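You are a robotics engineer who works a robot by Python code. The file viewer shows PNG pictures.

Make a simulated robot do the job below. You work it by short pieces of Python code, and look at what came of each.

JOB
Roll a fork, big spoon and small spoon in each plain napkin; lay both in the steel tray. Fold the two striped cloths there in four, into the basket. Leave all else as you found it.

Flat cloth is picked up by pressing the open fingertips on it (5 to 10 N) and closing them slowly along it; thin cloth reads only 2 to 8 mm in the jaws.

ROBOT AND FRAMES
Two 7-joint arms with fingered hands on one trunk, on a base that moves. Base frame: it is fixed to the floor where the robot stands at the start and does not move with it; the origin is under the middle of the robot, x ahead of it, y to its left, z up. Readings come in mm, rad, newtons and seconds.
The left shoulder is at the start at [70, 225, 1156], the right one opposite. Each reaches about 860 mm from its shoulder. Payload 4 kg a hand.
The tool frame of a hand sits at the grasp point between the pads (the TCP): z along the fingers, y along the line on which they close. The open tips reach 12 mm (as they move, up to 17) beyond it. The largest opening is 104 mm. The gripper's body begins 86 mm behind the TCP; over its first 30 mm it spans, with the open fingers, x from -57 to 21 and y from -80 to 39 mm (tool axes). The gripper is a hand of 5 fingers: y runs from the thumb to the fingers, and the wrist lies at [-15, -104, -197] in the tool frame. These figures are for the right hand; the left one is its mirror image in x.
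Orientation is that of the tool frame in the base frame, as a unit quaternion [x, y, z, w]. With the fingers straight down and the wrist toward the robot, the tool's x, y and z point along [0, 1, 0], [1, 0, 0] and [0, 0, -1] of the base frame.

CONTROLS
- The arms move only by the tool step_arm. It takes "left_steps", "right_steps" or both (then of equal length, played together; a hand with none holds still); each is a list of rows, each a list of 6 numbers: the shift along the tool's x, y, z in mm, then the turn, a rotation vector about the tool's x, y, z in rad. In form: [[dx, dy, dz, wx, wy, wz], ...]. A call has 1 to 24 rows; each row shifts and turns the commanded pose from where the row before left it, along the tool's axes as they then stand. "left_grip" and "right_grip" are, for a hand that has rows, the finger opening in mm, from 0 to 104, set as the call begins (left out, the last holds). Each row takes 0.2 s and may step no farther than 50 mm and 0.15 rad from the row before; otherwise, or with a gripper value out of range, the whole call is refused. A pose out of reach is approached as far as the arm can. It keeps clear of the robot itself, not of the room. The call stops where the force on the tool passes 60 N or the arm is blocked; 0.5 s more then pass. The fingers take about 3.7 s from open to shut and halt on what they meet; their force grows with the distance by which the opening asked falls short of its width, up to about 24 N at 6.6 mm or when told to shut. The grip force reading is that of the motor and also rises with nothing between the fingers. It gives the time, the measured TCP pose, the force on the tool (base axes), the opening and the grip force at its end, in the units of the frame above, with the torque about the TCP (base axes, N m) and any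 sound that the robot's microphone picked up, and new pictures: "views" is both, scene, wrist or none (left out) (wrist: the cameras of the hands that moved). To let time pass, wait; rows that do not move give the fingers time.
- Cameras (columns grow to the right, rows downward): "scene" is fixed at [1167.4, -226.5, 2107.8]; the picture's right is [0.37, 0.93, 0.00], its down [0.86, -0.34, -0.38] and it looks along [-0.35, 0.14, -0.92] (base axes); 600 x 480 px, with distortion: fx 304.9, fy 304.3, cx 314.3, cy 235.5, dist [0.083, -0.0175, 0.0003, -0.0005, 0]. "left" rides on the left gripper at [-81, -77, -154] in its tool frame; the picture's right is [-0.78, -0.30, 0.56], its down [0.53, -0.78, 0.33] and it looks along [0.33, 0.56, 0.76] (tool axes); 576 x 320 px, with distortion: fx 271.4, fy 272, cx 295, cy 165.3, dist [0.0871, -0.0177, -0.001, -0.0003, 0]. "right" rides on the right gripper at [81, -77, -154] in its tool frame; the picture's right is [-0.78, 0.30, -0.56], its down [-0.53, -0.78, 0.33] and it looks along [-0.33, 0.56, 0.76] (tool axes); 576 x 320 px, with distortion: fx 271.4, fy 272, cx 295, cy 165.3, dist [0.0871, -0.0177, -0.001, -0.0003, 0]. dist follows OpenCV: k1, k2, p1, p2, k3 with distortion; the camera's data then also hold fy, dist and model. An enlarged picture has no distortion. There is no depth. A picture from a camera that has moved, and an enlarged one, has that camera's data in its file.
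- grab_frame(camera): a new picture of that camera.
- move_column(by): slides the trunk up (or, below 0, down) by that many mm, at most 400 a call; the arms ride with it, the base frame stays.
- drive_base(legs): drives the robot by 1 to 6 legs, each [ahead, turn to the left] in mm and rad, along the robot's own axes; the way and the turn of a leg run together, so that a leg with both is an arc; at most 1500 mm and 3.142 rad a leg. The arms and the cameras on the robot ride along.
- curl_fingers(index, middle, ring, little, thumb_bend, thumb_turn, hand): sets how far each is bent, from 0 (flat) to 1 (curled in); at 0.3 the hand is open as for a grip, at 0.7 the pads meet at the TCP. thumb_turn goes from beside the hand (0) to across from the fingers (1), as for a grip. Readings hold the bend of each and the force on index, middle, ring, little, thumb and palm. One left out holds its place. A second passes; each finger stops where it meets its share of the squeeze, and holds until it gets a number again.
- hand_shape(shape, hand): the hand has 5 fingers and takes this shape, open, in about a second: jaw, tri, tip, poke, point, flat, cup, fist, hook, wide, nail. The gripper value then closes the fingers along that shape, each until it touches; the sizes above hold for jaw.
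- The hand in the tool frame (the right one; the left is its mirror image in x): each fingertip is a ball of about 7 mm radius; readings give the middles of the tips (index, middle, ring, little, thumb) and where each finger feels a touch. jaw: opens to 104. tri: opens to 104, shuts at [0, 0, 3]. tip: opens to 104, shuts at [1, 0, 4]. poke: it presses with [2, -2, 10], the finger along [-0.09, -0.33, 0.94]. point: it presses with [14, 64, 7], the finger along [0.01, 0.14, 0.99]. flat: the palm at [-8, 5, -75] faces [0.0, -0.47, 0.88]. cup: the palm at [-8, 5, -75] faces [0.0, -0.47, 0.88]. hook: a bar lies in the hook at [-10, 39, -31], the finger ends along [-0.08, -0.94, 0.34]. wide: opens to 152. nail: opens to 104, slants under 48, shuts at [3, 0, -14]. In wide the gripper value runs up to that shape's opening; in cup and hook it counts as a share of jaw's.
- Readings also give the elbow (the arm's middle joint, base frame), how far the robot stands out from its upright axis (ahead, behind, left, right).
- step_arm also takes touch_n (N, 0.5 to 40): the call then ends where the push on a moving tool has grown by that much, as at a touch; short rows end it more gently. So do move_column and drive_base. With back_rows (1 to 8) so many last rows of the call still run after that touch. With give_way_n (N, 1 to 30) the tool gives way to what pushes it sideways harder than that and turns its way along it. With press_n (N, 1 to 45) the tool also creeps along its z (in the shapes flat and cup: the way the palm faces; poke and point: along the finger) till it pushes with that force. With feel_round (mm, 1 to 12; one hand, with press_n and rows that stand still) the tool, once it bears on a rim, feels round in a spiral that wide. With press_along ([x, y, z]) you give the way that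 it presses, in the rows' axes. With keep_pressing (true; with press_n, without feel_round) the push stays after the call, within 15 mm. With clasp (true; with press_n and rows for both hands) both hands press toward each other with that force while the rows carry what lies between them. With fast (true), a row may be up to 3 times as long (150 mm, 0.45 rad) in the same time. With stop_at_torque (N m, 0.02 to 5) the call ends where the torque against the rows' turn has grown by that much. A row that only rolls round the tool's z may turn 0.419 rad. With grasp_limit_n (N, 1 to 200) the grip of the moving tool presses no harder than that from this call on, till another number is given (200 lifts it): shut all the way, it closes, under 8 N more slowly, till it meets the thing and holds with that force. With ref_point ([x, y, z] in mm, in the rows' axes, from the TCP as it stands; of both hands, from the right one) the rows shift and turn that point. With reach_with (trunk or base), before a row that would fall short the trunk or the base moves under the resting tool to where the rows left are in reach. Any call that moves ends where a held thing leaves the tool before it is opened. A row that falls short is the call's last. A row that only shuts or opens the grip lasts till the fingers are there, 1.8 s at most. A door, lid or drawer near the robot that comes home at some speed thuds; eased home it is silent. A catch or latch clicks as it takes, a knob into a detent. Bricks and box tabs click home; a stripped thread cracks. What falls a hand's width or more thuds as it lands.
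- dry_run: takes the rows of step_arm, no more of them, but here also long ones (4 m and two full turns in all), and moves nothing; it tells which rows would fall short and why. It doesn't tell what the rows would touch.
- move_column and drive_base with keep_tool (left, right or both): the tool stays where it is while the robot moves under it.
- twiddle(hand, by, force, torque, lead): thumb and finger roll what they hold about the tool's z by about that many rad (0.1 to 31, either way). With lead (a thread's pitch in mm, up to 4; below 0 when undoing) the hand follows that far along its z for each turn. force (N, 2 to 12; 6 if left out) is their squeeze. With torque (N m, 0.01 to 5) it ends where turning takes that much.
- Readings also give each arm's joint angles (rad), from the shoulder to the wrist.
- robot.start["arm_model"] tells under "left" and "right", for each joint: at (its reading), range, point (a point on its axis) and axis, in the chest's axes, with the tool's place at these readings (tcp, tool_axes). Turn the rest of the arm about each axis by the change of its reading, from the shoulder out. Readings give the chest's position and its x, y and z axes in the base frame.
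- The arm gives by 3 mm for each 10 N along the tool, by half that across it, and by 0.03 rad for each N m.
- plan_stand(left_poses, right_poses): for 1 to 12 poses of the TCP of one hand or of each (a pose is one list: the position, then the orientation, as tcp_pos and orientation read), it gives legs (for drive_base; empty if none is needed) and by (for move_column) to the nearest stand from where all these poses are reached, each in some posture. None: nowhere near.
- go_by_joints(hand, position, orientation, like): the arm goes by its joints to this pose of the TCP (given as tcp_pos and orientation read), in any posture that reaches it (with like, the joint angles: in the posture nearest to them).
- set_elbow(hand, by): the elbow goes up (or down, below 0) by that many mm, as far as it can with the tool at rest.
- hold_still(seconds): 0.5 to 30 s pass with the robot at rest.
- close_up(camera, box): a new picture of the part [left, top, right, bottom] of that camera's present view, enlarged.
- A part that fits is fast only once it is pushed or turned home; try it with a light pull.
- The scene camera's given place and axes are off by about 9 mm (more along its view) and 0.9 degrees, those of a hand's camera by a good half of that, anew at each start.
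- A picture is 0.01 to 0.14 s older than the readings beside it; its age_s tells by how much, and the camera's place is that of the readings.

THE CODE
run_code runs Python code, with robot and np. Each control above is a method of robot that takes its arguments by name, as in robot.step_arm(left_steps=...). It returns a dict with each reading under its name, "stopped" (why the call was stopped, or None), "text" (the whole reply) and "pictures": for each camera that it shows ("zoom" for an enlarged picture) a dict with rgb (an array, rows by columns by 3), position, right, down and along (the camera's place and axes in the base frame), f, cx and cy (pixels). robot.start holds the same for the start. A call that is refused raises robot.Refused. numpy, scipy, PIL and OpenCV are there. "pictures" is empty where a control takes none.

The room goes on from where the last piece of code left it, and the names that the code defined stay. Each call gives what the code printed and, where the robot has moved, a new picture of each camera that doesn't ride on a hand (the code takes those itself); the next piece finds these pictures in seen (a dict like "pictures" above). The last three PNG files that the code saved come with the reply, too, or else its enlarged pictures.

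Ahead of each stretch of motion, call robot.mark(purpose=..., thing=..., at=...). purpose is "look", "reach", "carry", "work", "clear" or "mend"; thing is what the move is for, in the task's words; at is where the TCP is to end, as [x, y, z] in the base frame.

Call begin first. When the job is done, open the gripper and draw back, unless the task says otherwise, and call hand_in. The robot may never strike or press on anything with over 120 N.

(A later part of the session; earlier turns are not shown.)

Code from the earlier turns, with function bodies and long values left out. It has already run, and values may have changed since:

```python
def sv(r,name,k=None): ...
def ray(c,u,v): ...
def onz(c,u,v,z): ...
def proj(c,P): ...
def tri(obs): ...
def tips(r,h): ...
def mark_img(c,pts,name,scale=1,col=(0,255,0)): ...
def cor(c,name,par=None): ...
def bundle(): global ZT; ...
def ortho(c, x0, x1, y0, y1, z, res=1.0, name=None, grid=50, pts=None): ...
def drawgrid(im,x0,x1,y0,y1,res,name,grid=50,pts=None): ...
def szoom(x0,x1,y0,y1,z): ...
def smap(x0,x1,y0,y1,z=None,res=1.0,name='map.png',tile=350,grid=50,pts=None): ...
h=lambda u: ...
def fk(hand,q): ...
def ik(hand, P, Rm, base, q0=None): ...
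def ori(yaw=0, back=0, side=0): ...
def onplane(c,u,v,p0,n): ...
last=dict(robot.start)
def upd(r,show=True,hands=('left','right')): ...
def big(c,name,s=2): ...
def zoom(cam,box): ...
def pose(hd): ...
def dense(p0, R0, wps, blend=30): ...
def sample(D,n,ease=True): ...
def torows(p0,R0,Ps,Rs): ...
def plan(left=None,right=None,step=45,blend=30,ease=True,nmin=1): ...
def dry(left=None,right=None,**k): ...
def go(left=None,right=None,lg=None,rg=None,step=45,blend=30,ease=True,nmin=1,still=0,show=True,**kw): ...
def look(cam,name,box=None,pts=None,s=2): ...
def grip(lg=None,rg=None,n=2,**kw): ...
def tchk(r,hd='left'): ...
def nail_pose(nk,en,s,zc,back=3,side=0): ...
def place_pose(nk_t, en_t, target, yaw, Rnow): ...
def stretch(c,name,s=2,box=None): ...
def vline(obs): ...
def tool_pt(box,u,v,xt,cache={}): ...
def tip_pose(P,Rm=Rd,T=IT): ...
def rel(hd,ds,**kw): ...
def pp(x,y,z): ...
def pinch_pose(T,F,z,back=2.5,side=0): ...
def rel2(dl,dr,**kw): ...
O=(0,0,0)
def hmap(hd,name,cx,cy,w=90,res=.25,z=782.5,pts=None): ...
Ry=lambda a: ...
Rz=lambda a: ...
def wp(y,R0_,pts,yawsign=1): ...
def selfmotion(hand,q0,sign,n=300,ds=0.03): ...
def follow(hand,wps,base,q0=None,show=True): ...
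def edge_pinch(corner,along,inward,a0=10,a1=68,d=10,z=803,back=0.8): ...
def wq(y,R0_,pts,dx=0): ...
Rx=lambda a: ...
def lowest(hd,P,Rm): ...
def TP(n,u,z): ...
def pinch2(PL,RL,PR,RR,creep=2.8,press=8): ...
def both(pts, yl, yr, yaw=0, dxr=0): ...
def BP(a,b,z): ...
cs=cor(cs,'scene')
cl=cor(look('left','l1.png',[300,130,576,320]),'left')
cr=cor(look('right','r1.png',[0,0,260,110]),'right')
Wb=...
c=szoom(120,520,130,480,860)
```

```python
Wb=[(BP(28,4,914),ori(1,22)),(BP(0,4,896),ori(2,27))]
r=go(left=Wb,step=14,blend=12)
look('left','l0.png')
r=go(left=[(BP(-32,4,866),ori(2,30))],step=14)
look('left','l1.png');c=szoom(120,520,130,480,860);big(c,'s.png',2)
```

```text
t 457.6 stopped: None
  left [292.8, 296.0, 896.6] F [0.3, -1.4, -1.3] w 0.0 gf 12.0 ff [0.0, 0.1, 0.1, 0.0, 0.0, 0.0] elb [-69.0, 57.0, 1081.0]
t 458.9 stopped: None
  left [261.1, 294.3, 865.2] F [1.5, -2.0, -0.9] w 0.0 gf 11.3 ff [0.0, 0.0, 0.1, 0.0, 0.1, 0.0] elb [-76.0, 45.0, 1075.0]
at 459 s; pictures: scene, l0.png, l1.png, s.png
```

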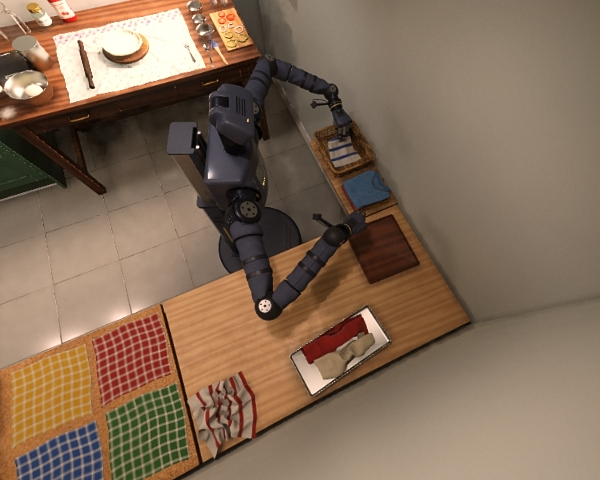

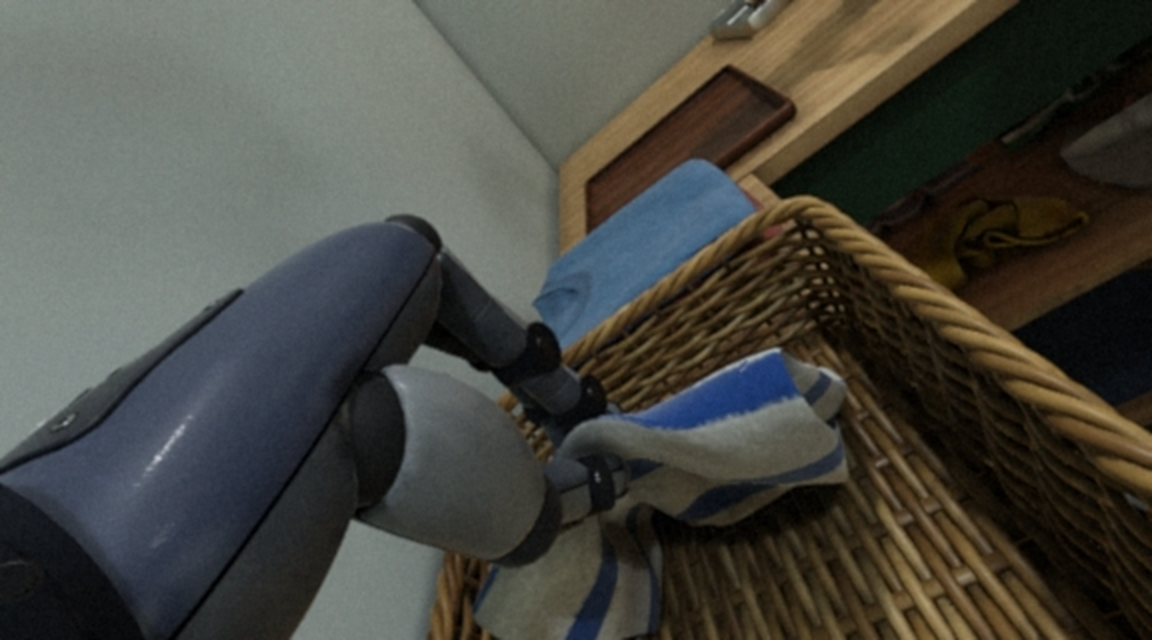

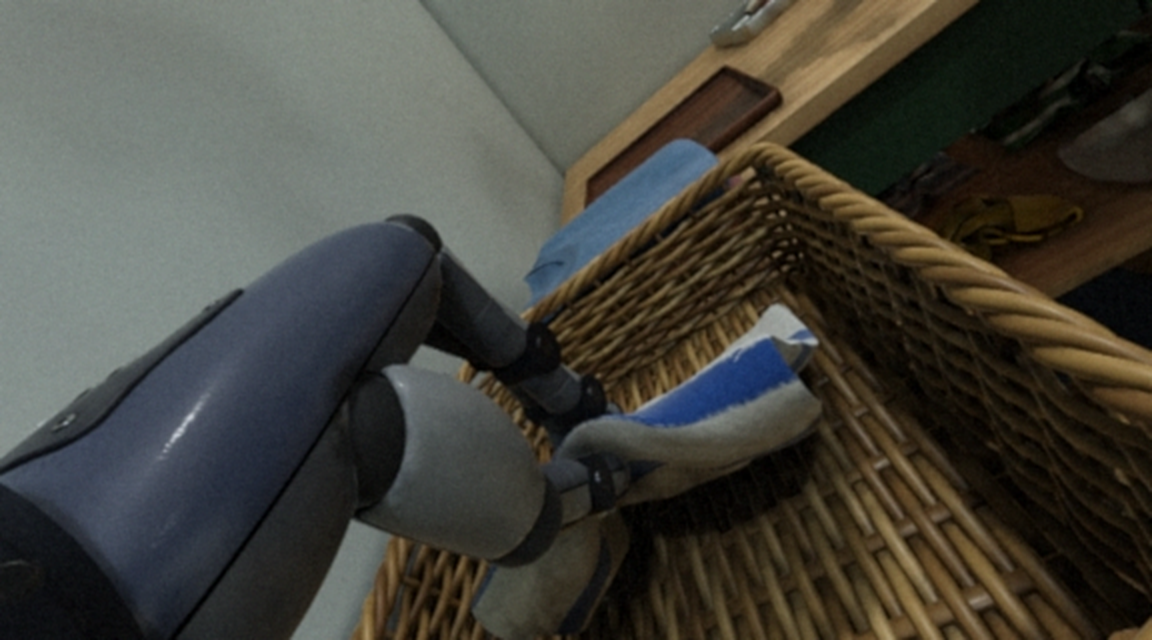

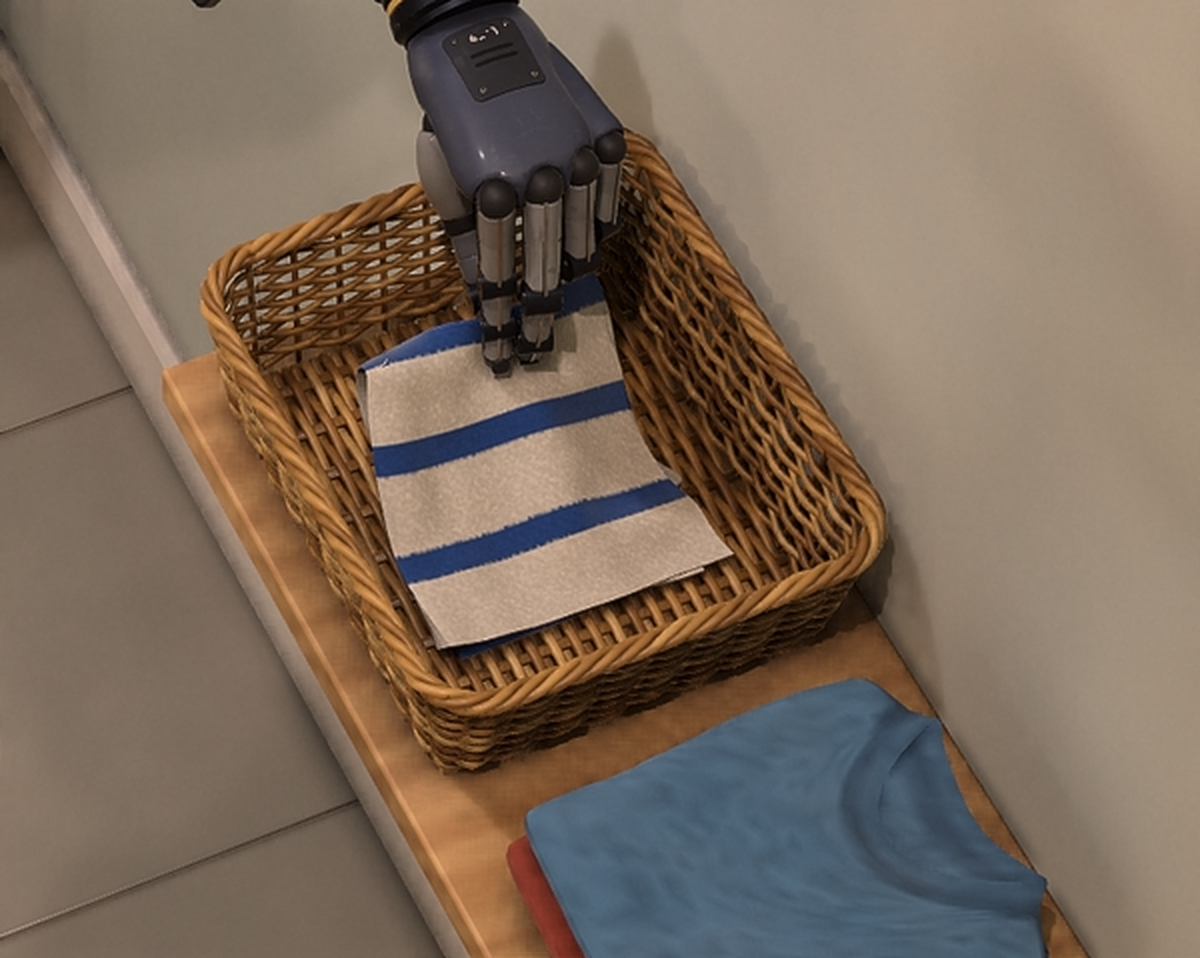

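```python
robot.mark(purpose='clear',thing='blue-striped cloth',at=[float(x) for x in BP(-70,-20,990)])
r=go(left=[(BP(-38,4,870),ori(2,30))],lg=30,nmin=4,touch_n=8)
look('left','l0.png')
r=go(left=[(BP(-55,4,884),ori(2,30)),(BP(-76,4,902),ori(2,28)),(BP(-80,-10,990),ori(-5,15))],step=20,blend=10)
look('left','l1.png');c=szoom(120,520,130,480,860);big(c,'s.png',2)
```

```text
t 460.3 stopped: None
  left [253.8, 293.9, 870.2] F [1.6, -0.7, -1.4] w 30.4 gf 0.2 ff [0.0, 0.0, 0.0, 0.1, 0.0, 0.1] elb [-79.0, 40.0, 1079.0]
t 462.5 stopped: None
  left [213.8, 277.4, 990.1] F [1.2, -0.1, 0.1] w 30.4 gf 0.1 ff [0.0, 0.0, 0.0, 0.0, 0.0, 0.0] elb [-84.0, 36.0, 1110.0]
at 463 s; pictures: scene, l0.png, l1.png, s.png
```

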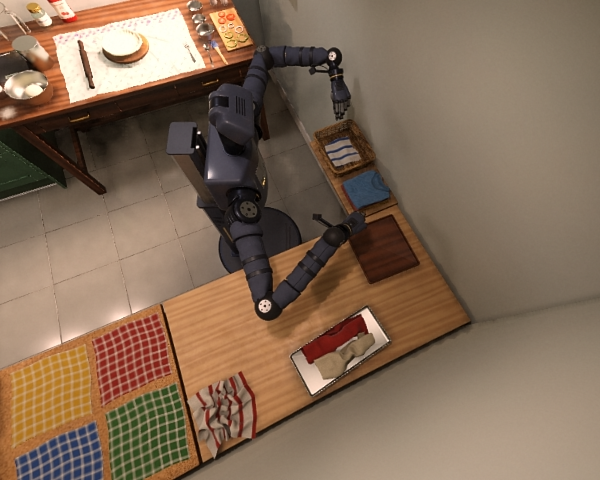

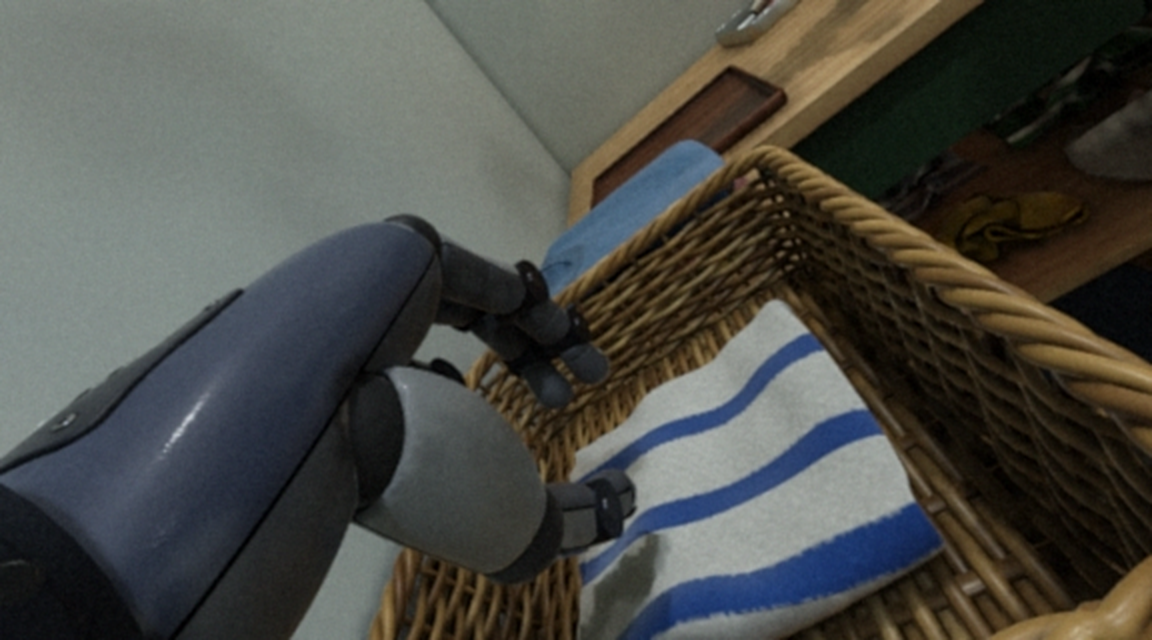

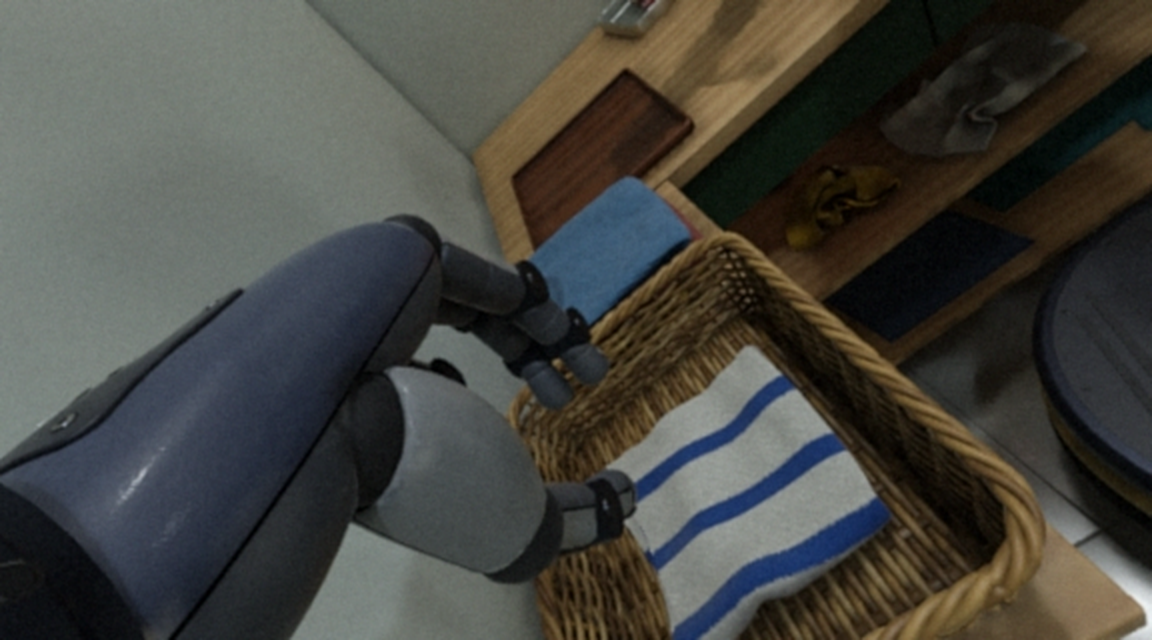

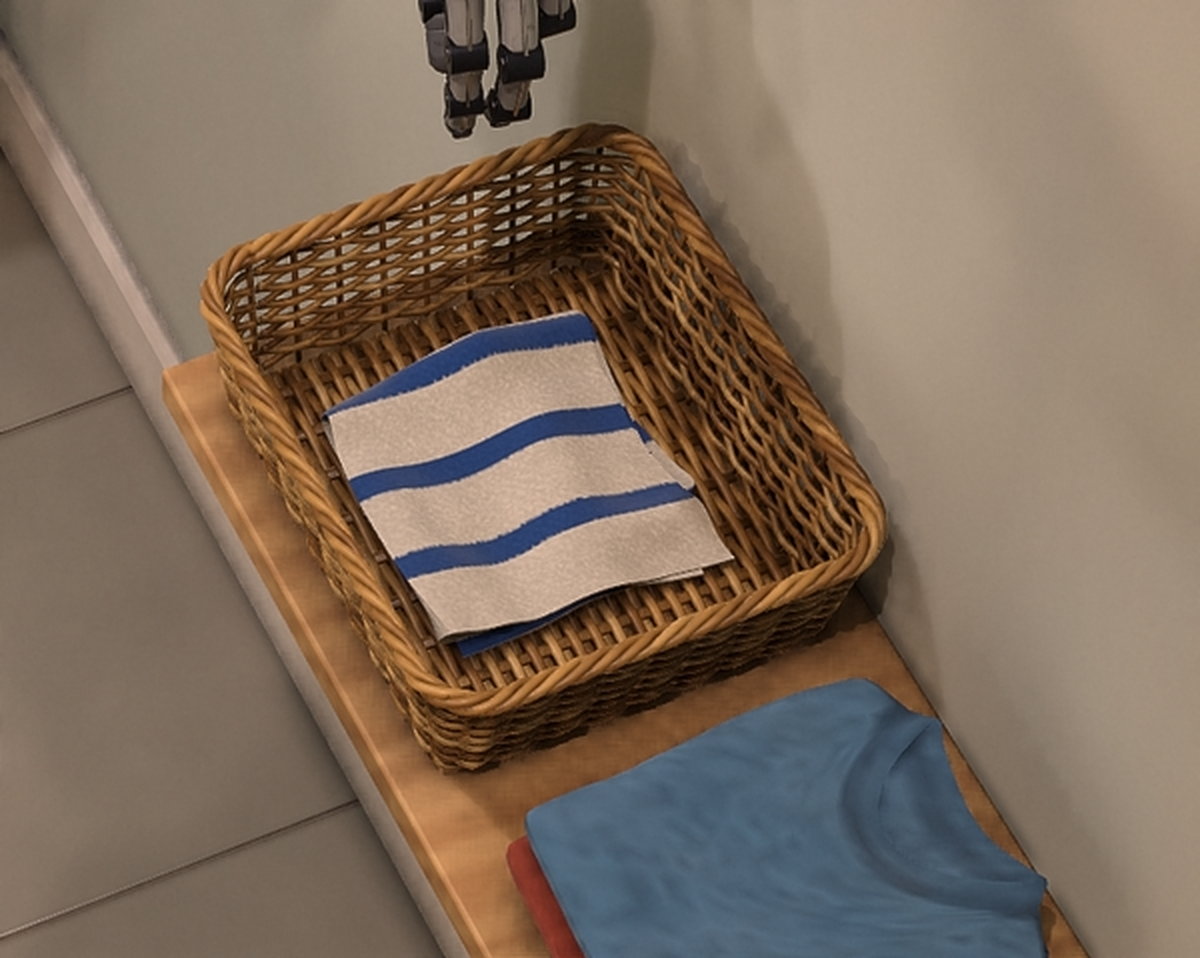

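```python
smap(200,410,190,400,797,0.22,'m1.png')
look('left','l1.png',[285,160,470,320])
c=szoom(290,400,260,380,797);big(c,'s.png',2)
```

```text
at 463 s; pictures: m1.png, l1.png, s.png
```

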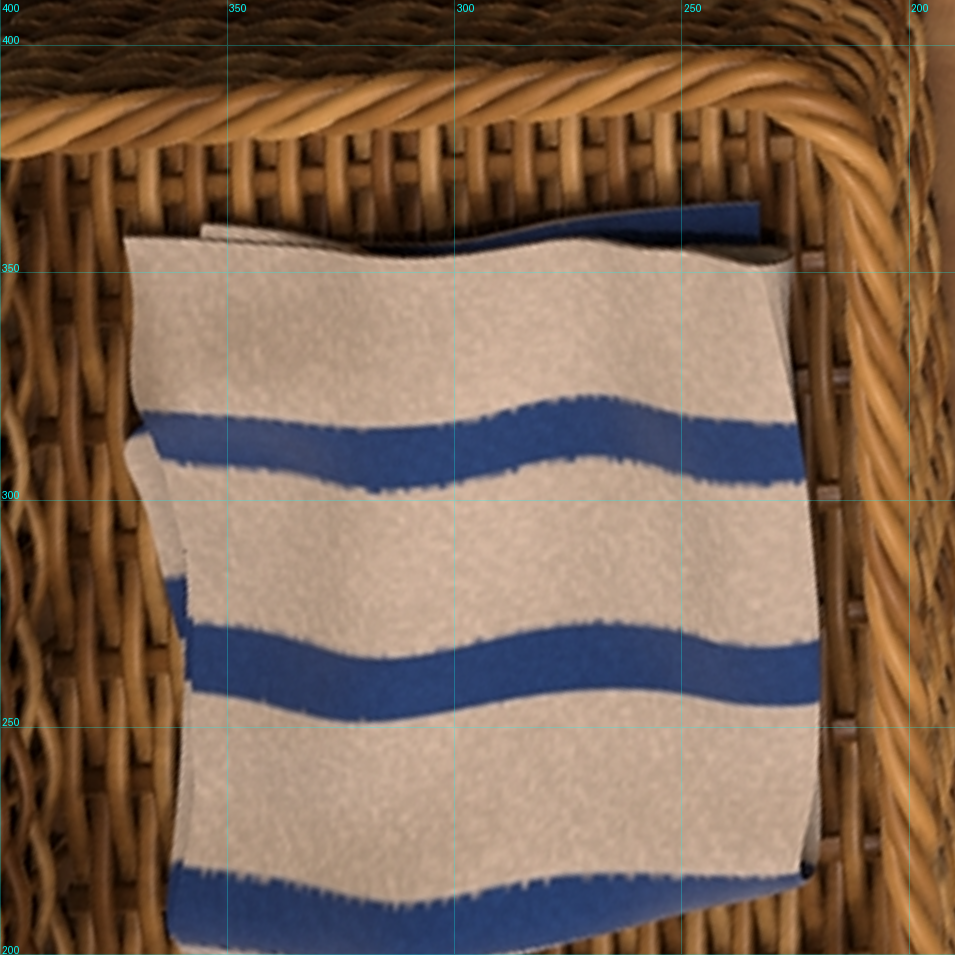

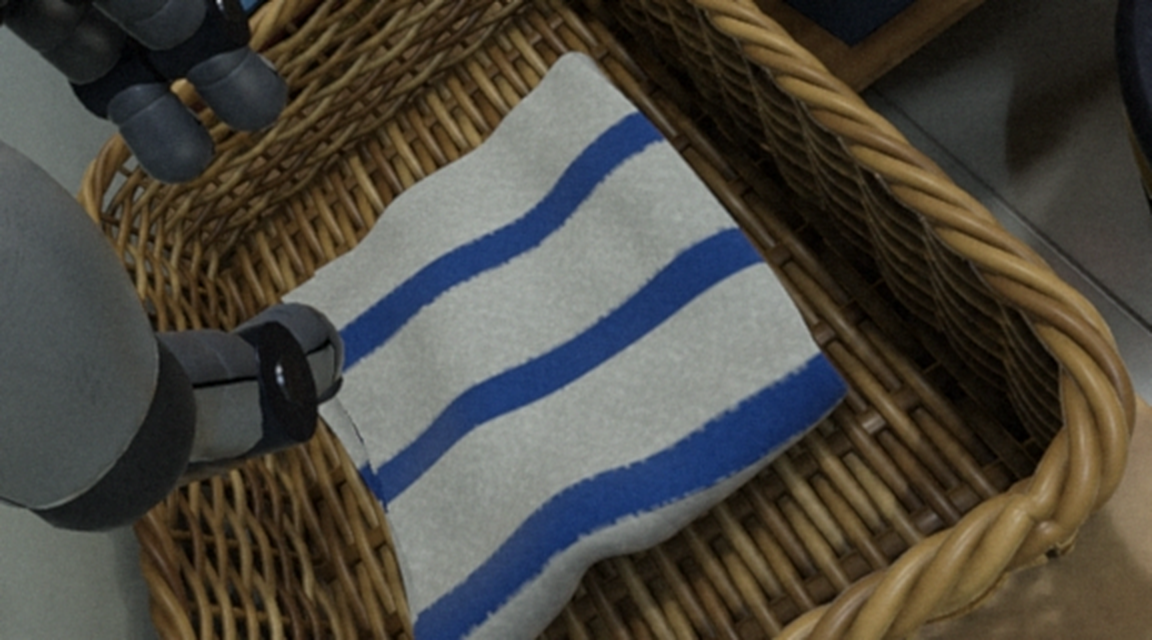

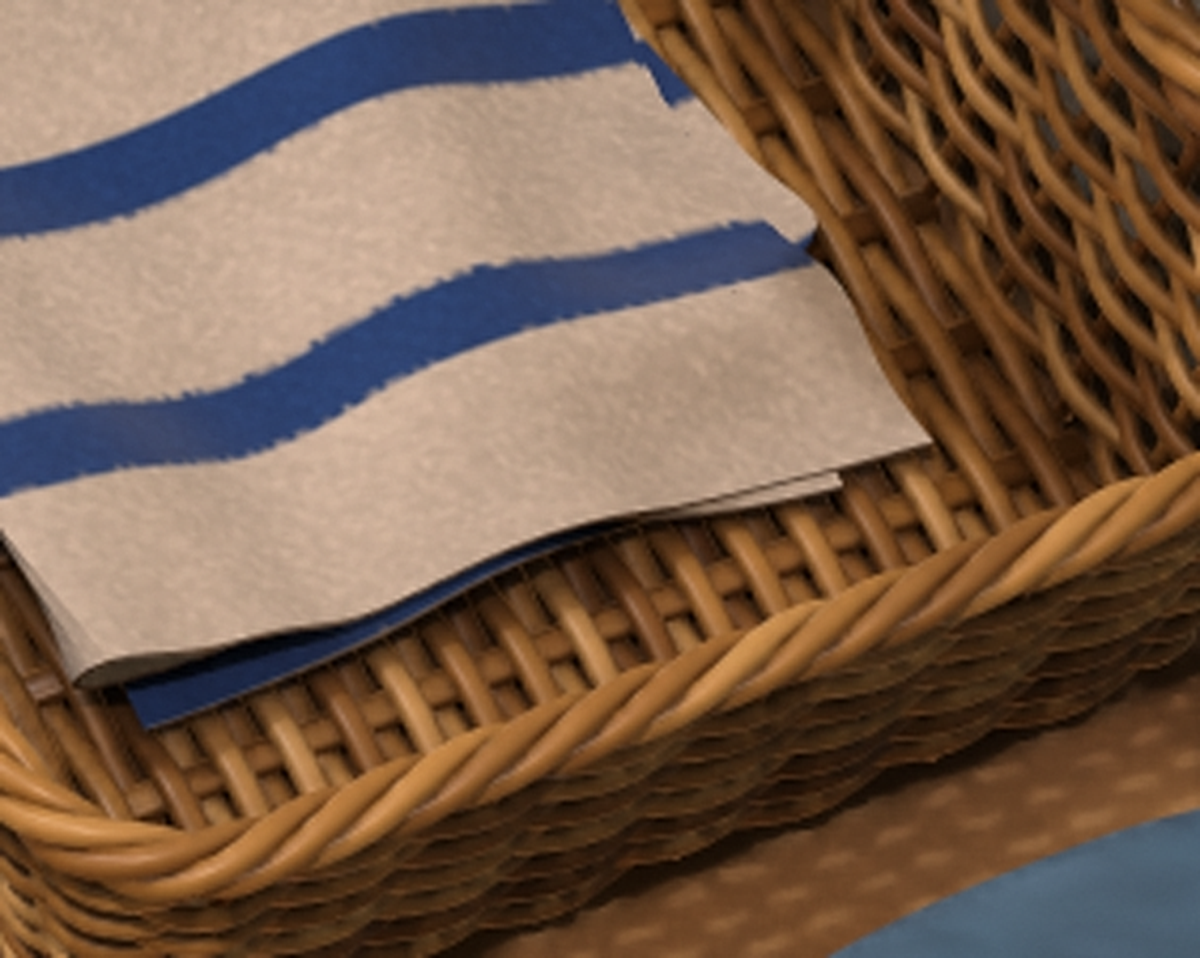

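```python
robot.mark(purpose='mend',thing='blue-striped cloth, corner turned under',at=[248,293,806])
Rg=ori(2,5)
r=go(left=[(np.array([250,292,900.]),Rg),(np.array([249,292,845.]),Rg)],lg=84,step=22,still=2)
print(tips(last,'left')[[0,1,4]])
cl=cor(look('left','l1.png'),'left');cs=szoom(150,420,180,420,830);big(cs,'s.png',2);cs=cor(cs,'scene')
```

```text
t 464.8 stopped: None
  left [249.0, 292.4, 845.2] F [-0.4, -2.2, -0.5] w 84.7 gf 0.1 ff [0.0, 0.1, 0.1, 0.1, 0.0, 0.0] elb [-64.0, 64.0, 1084.0]
[[297.557 285.013 845.361]
 [297.389 303.619 845.502]
 [199.212 290.137 837.677]]
at 465 s; pictures: scene, l1.png, s.png
```

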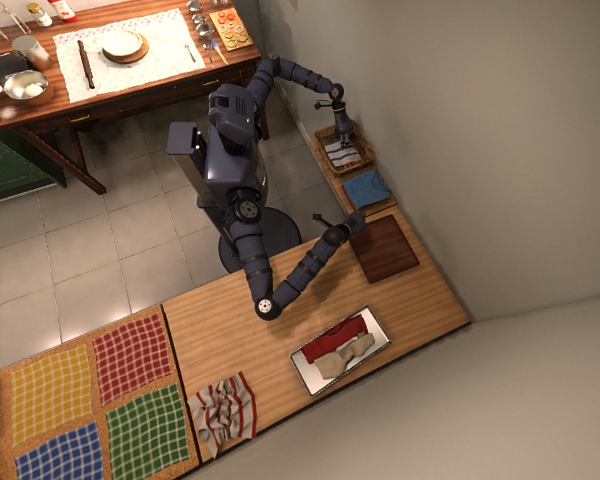

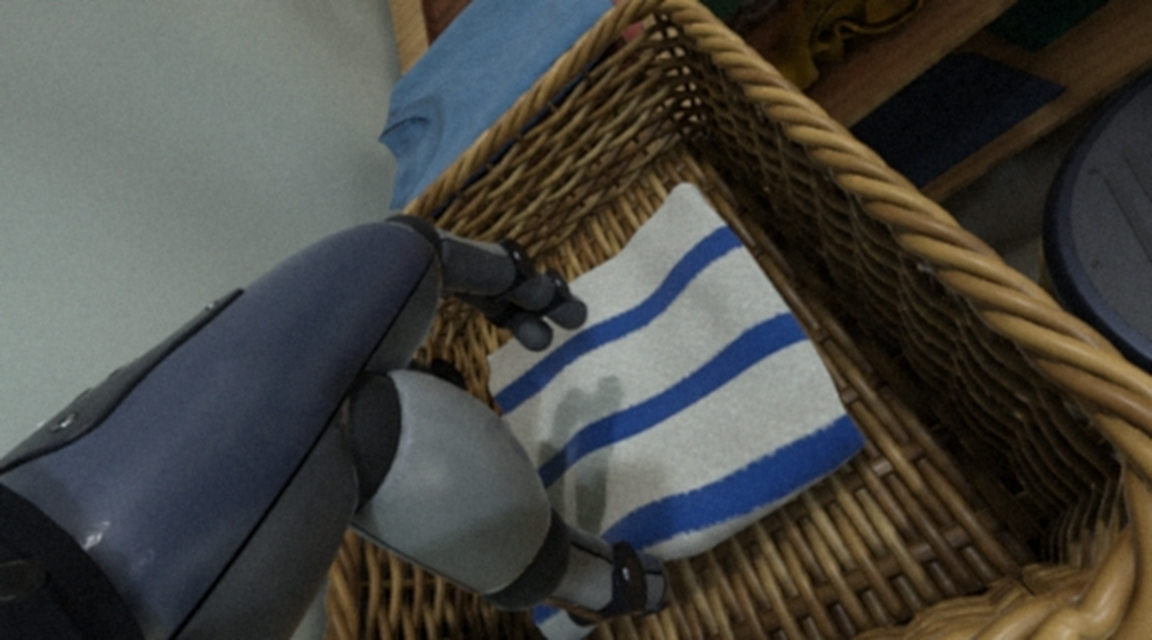

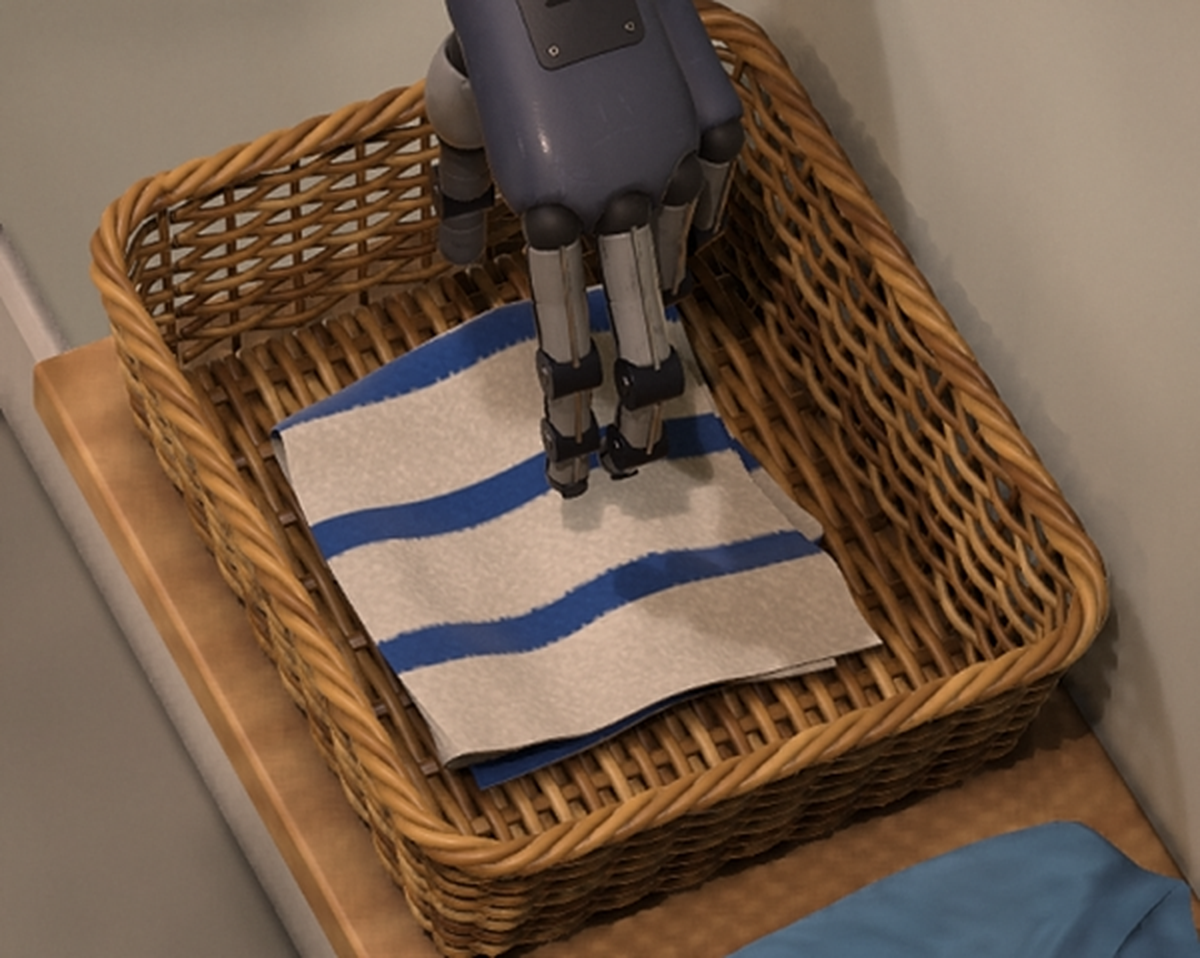

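```python
print('near fold corner',tri([(cs,h(276),h(432)),(cl,h(863),h(440))]),'end corner',tri([(cs,h(445),h(760)),(cl,h(685),h(184))]))
for z in (795,805,815): print(z,onz(cl,h(700),h(557),z),onz(cl,h(670),h(560),z),onz(cs,h(490),h(310),z))
print('rim inner -x',onz(cs,h(400),h(130),858))
r=rel('left',[(0,0,-12),(0,0,-10),(0,0,-8),(0,0,-5),(0,0,-4),(0,0,-3)],touch_n=5)
print(tips(last,'left')[[0,1,4]])
look('left','l1.png');cs=szoom(150,420,180,420,830);big(cs,'s.png',2)
```

```text
near fold corner (array([221.385, 220.519, 801.968]), [0.9537918148384084, 0.9537918148383774]) end corner (array([359.133, 225.225, 808.577]), [2.1714236086822396, 2.1714236086821903])
795 [210.171 288.513 795.   ] [213.356 300.276 795.   ] [194.835 306.856 795.   ]
805 [207.626 284.408 805.   ] [210.649 295.573 805.   ] [202.241 302.835 805.   ]
815 [205.08  280.303 815.   ] [207.942 290.87  815.   ] [209.647 298.814 815.   ]
rim inner -x [167.107 281.578 858.   ]
t 466.9 stopped: None
  left [249.7, 292.1, 803.4] F [-0.3, 0.6, -0.1] w 84.7 gf 0.1 ff [0.1, 0.0, 0.1, 0.1, 0.4, 0.1] elb [-59.0, 68.0, 1071.0]
[[298.257 284.713 803.561]
 [298.089 303.319 803.702]
 [199.912 289.837 795.877]]
at 467 s; pictures: scene, l1.png, s.png
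```

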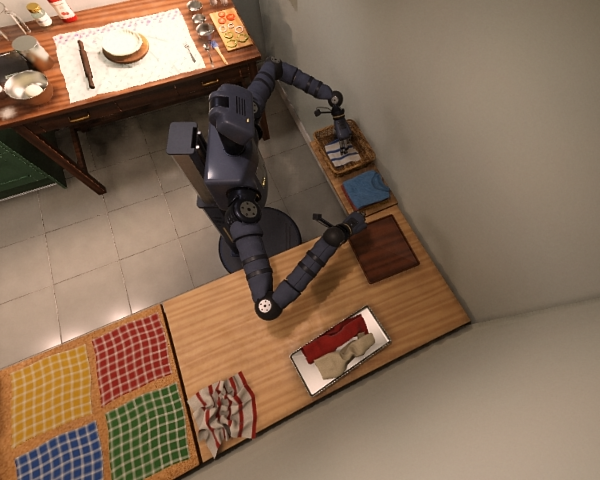

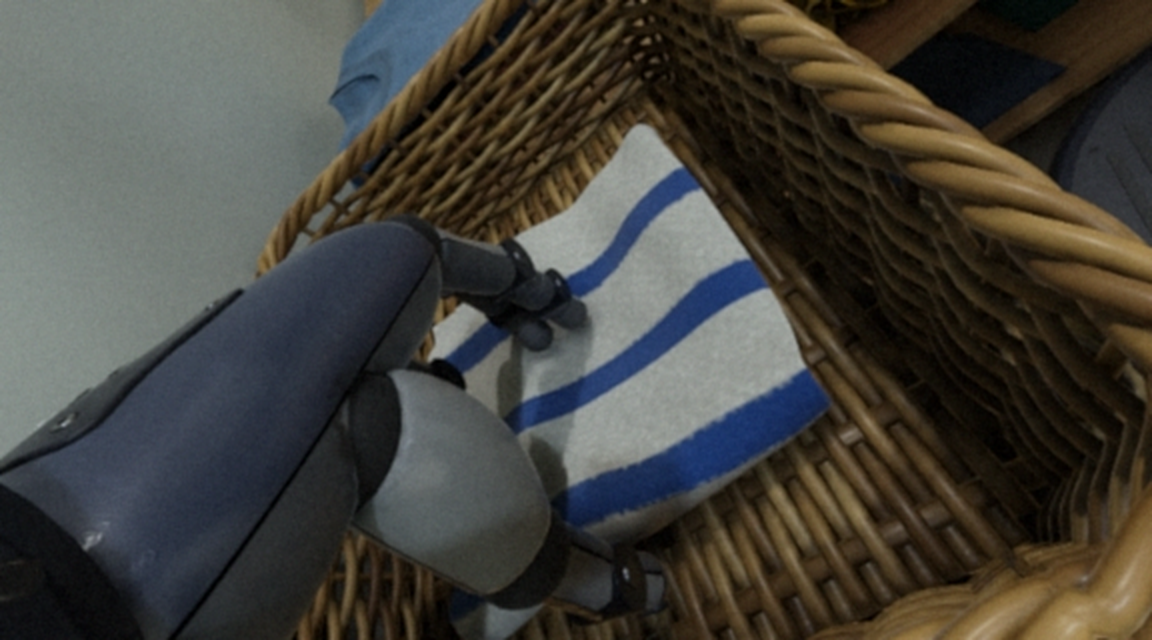

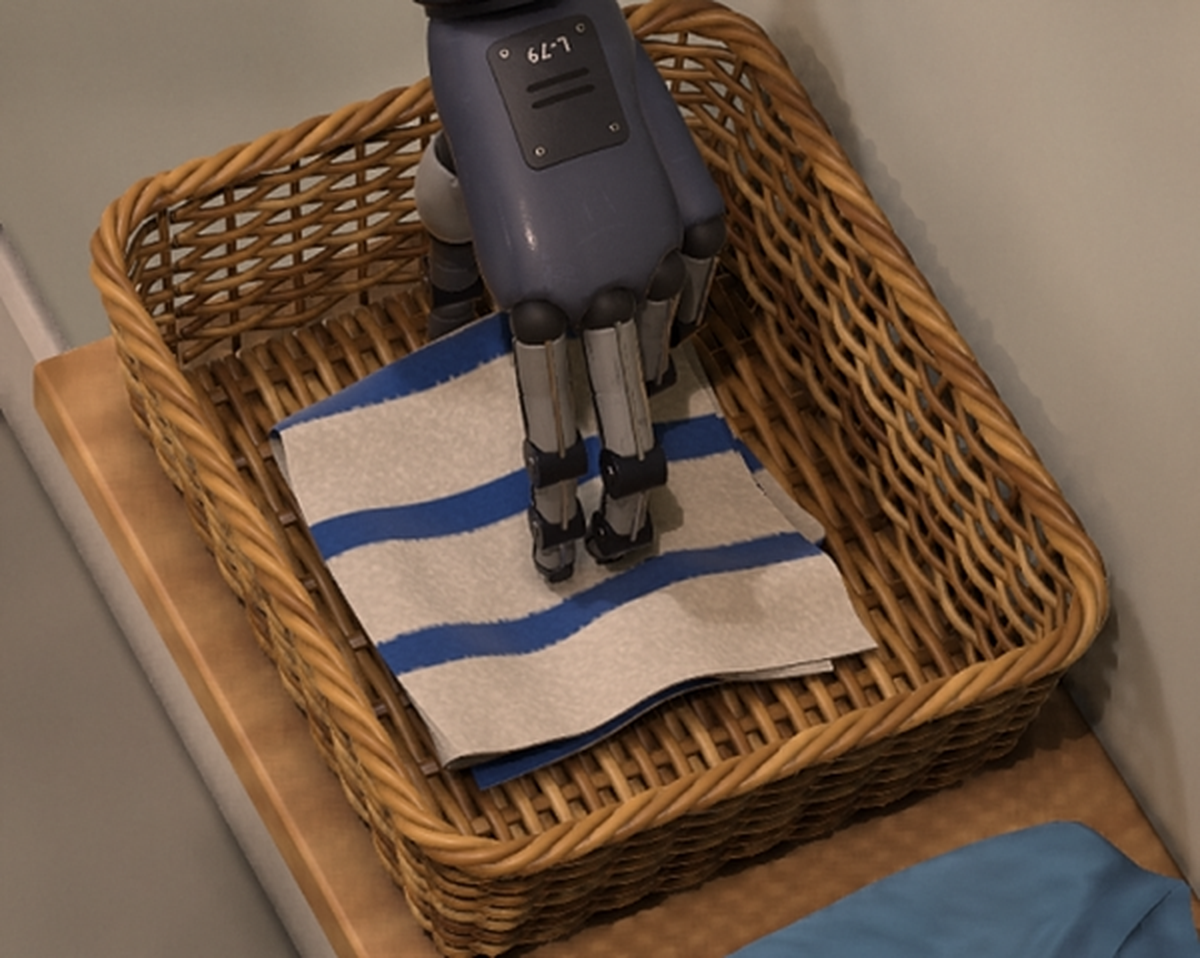

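```python
r=go(left=[(np.array([262,292.5,811.5]),ori(2,14))],nmin=3,touch_n=6)
r=rel('left',[(0,0,-0.75)]*10+[O],left_grip=26)
print(tips(last,'left')[[0,1,4]])
look('left','l1.png');cs=szoom(150,420,180,420,830);big(cs,'s.png',2)
```

```text
t 468.2 stopped: None
  left [261.5, 292.4, 811.7] F [-0.7, -0.1, 0.0] w 84.9 gf 0.1 ff [0.0, 0.1, 0.0, 0.0, 1.2, 0.0] elb [-64.0, 61.0, 1066.0]
t 471.6 stopped: None
  left [260.8, 292.7, 805.7] F [-0.9, -0.7, 3.7] w 25.3 gf 0.0 ff [0.0, 0.1, 0.0, 0.0, 4.3, 0.1] elb [-63.0, 62.0, 1064.0]
[[281.587 284.338 807.033]
 [281.029 303.231 807.012]
 [241.625 292.233 797.451]]
at 472 s; pictures: scene, l1.png, s.png
```

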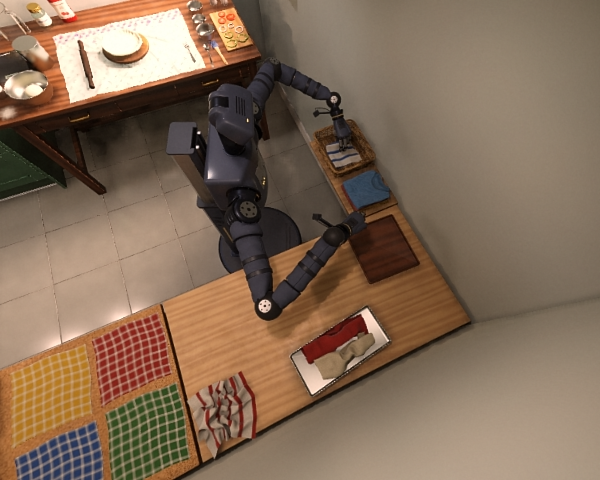

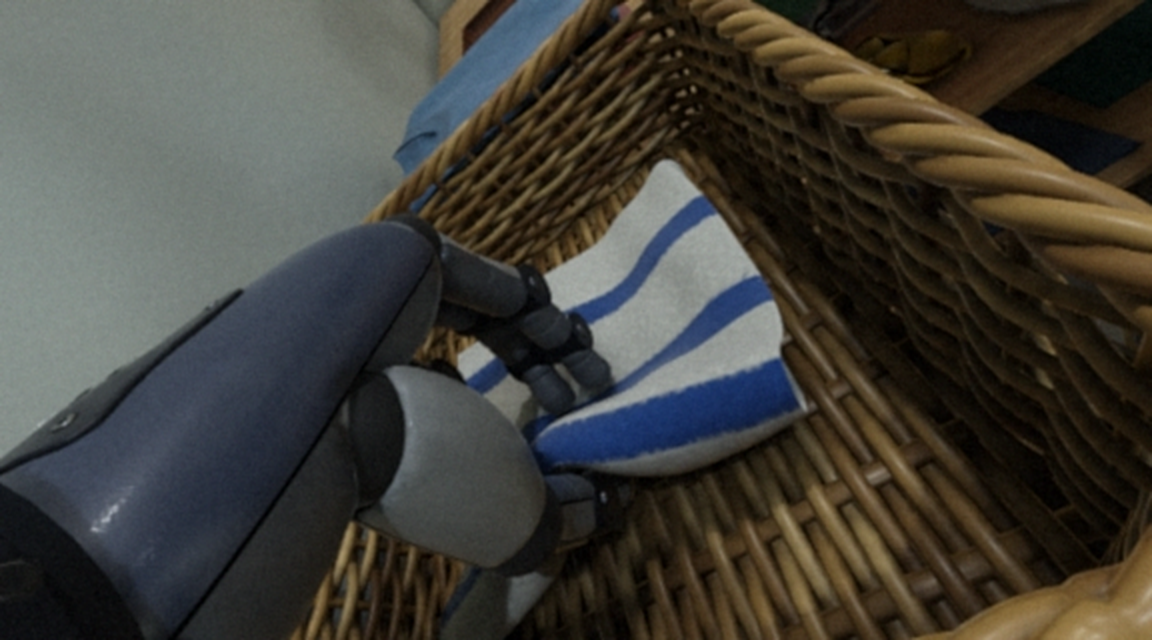

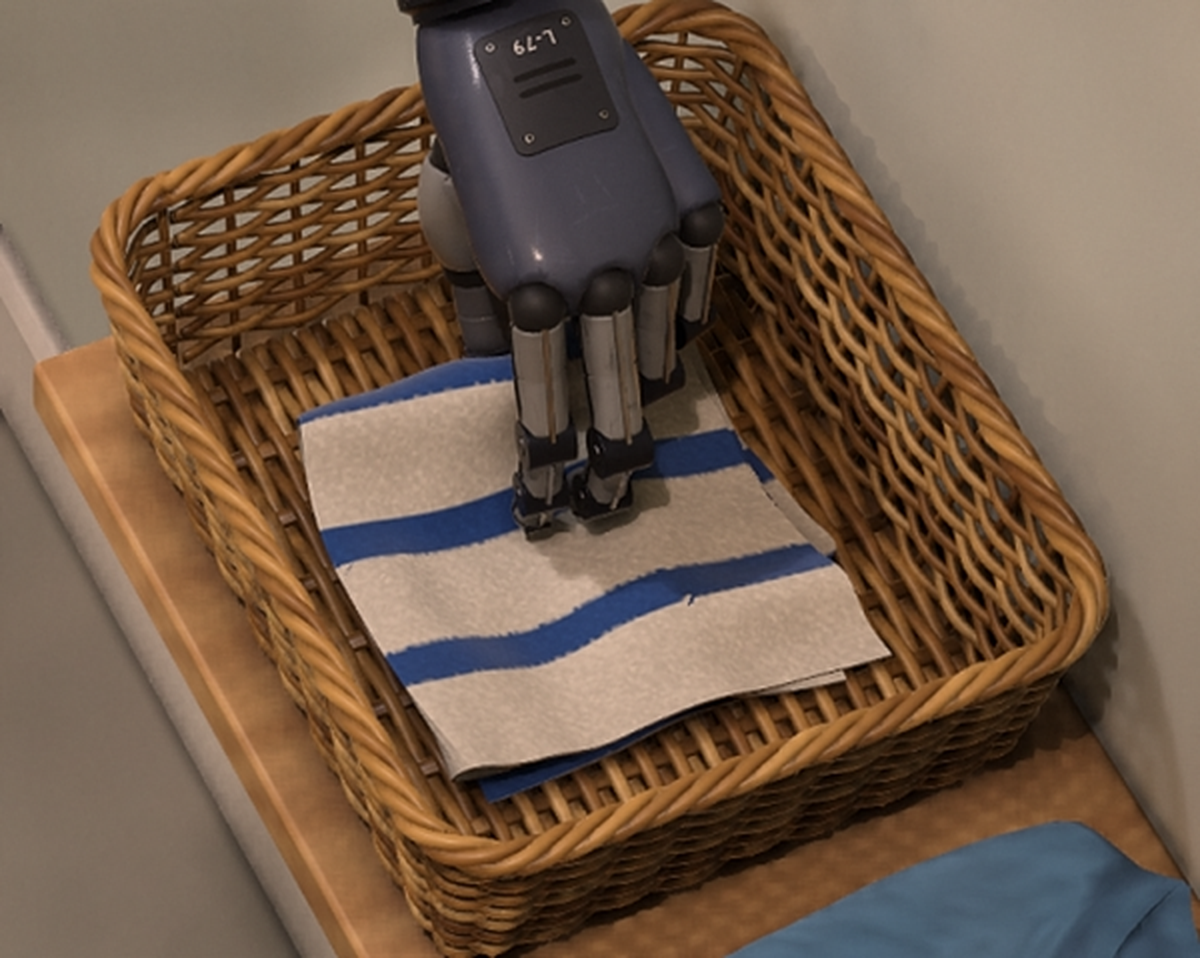

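```python
r=rel('left',[(0,0,-0.3)]*5+[O]*3,left_grip=0)
print(last['left_fingertips'])
r=go(left=[(np.array([275,294,835.]),ori(2,13)),(np.array([330,297,900.]),ori(1,10)),(np.array([365,299,945.]),ori(1,8))],step=16,blend=15,still=1)
print(last['left_fingertips'])
look('left','l1.png');look('right','r1.png',[0,0,260,140]);cs=szoom(150,480,180,420,870);big(cs,'s.png',2)
```

```text
t 474.8 stopped: None
  left [261.6, 291.9, 804.6] F [0.5, -1.0, 2.9] w 0.0 gf 11.9 ff [0.0, 0.0, 0.1, 0.1, 0.1, 0.0] elb [-63.0, 62.0, 1063.0]
[[-11.1, 3.3, 3.5], [9.5, 5.9, 5.6], [24.1, -4.9, -64.9], [36.5, -4.7, -71.6], [0.0, -11.3, 4.4]]
t 478.0 stopped: None
  left [364.9, 299.7, 942.5] F [-1.3, -1.2, -1.5] w 0.0 gf 12.1 ff [0.1, 0.0, 0.0, 0.0, 0.0, 0.0] elb [-10.0, 124.0, 1096.0]
[[-8.5, 3.7, 5.1], [10.0, 5.7, 5.9], [25.0, -3.9, -66.0], [36.5, -4.7, -71.6], [0.8, -10.3, 4.1]]
at 479 s; pictures: scene, l1.png, r1.png, s.png
```

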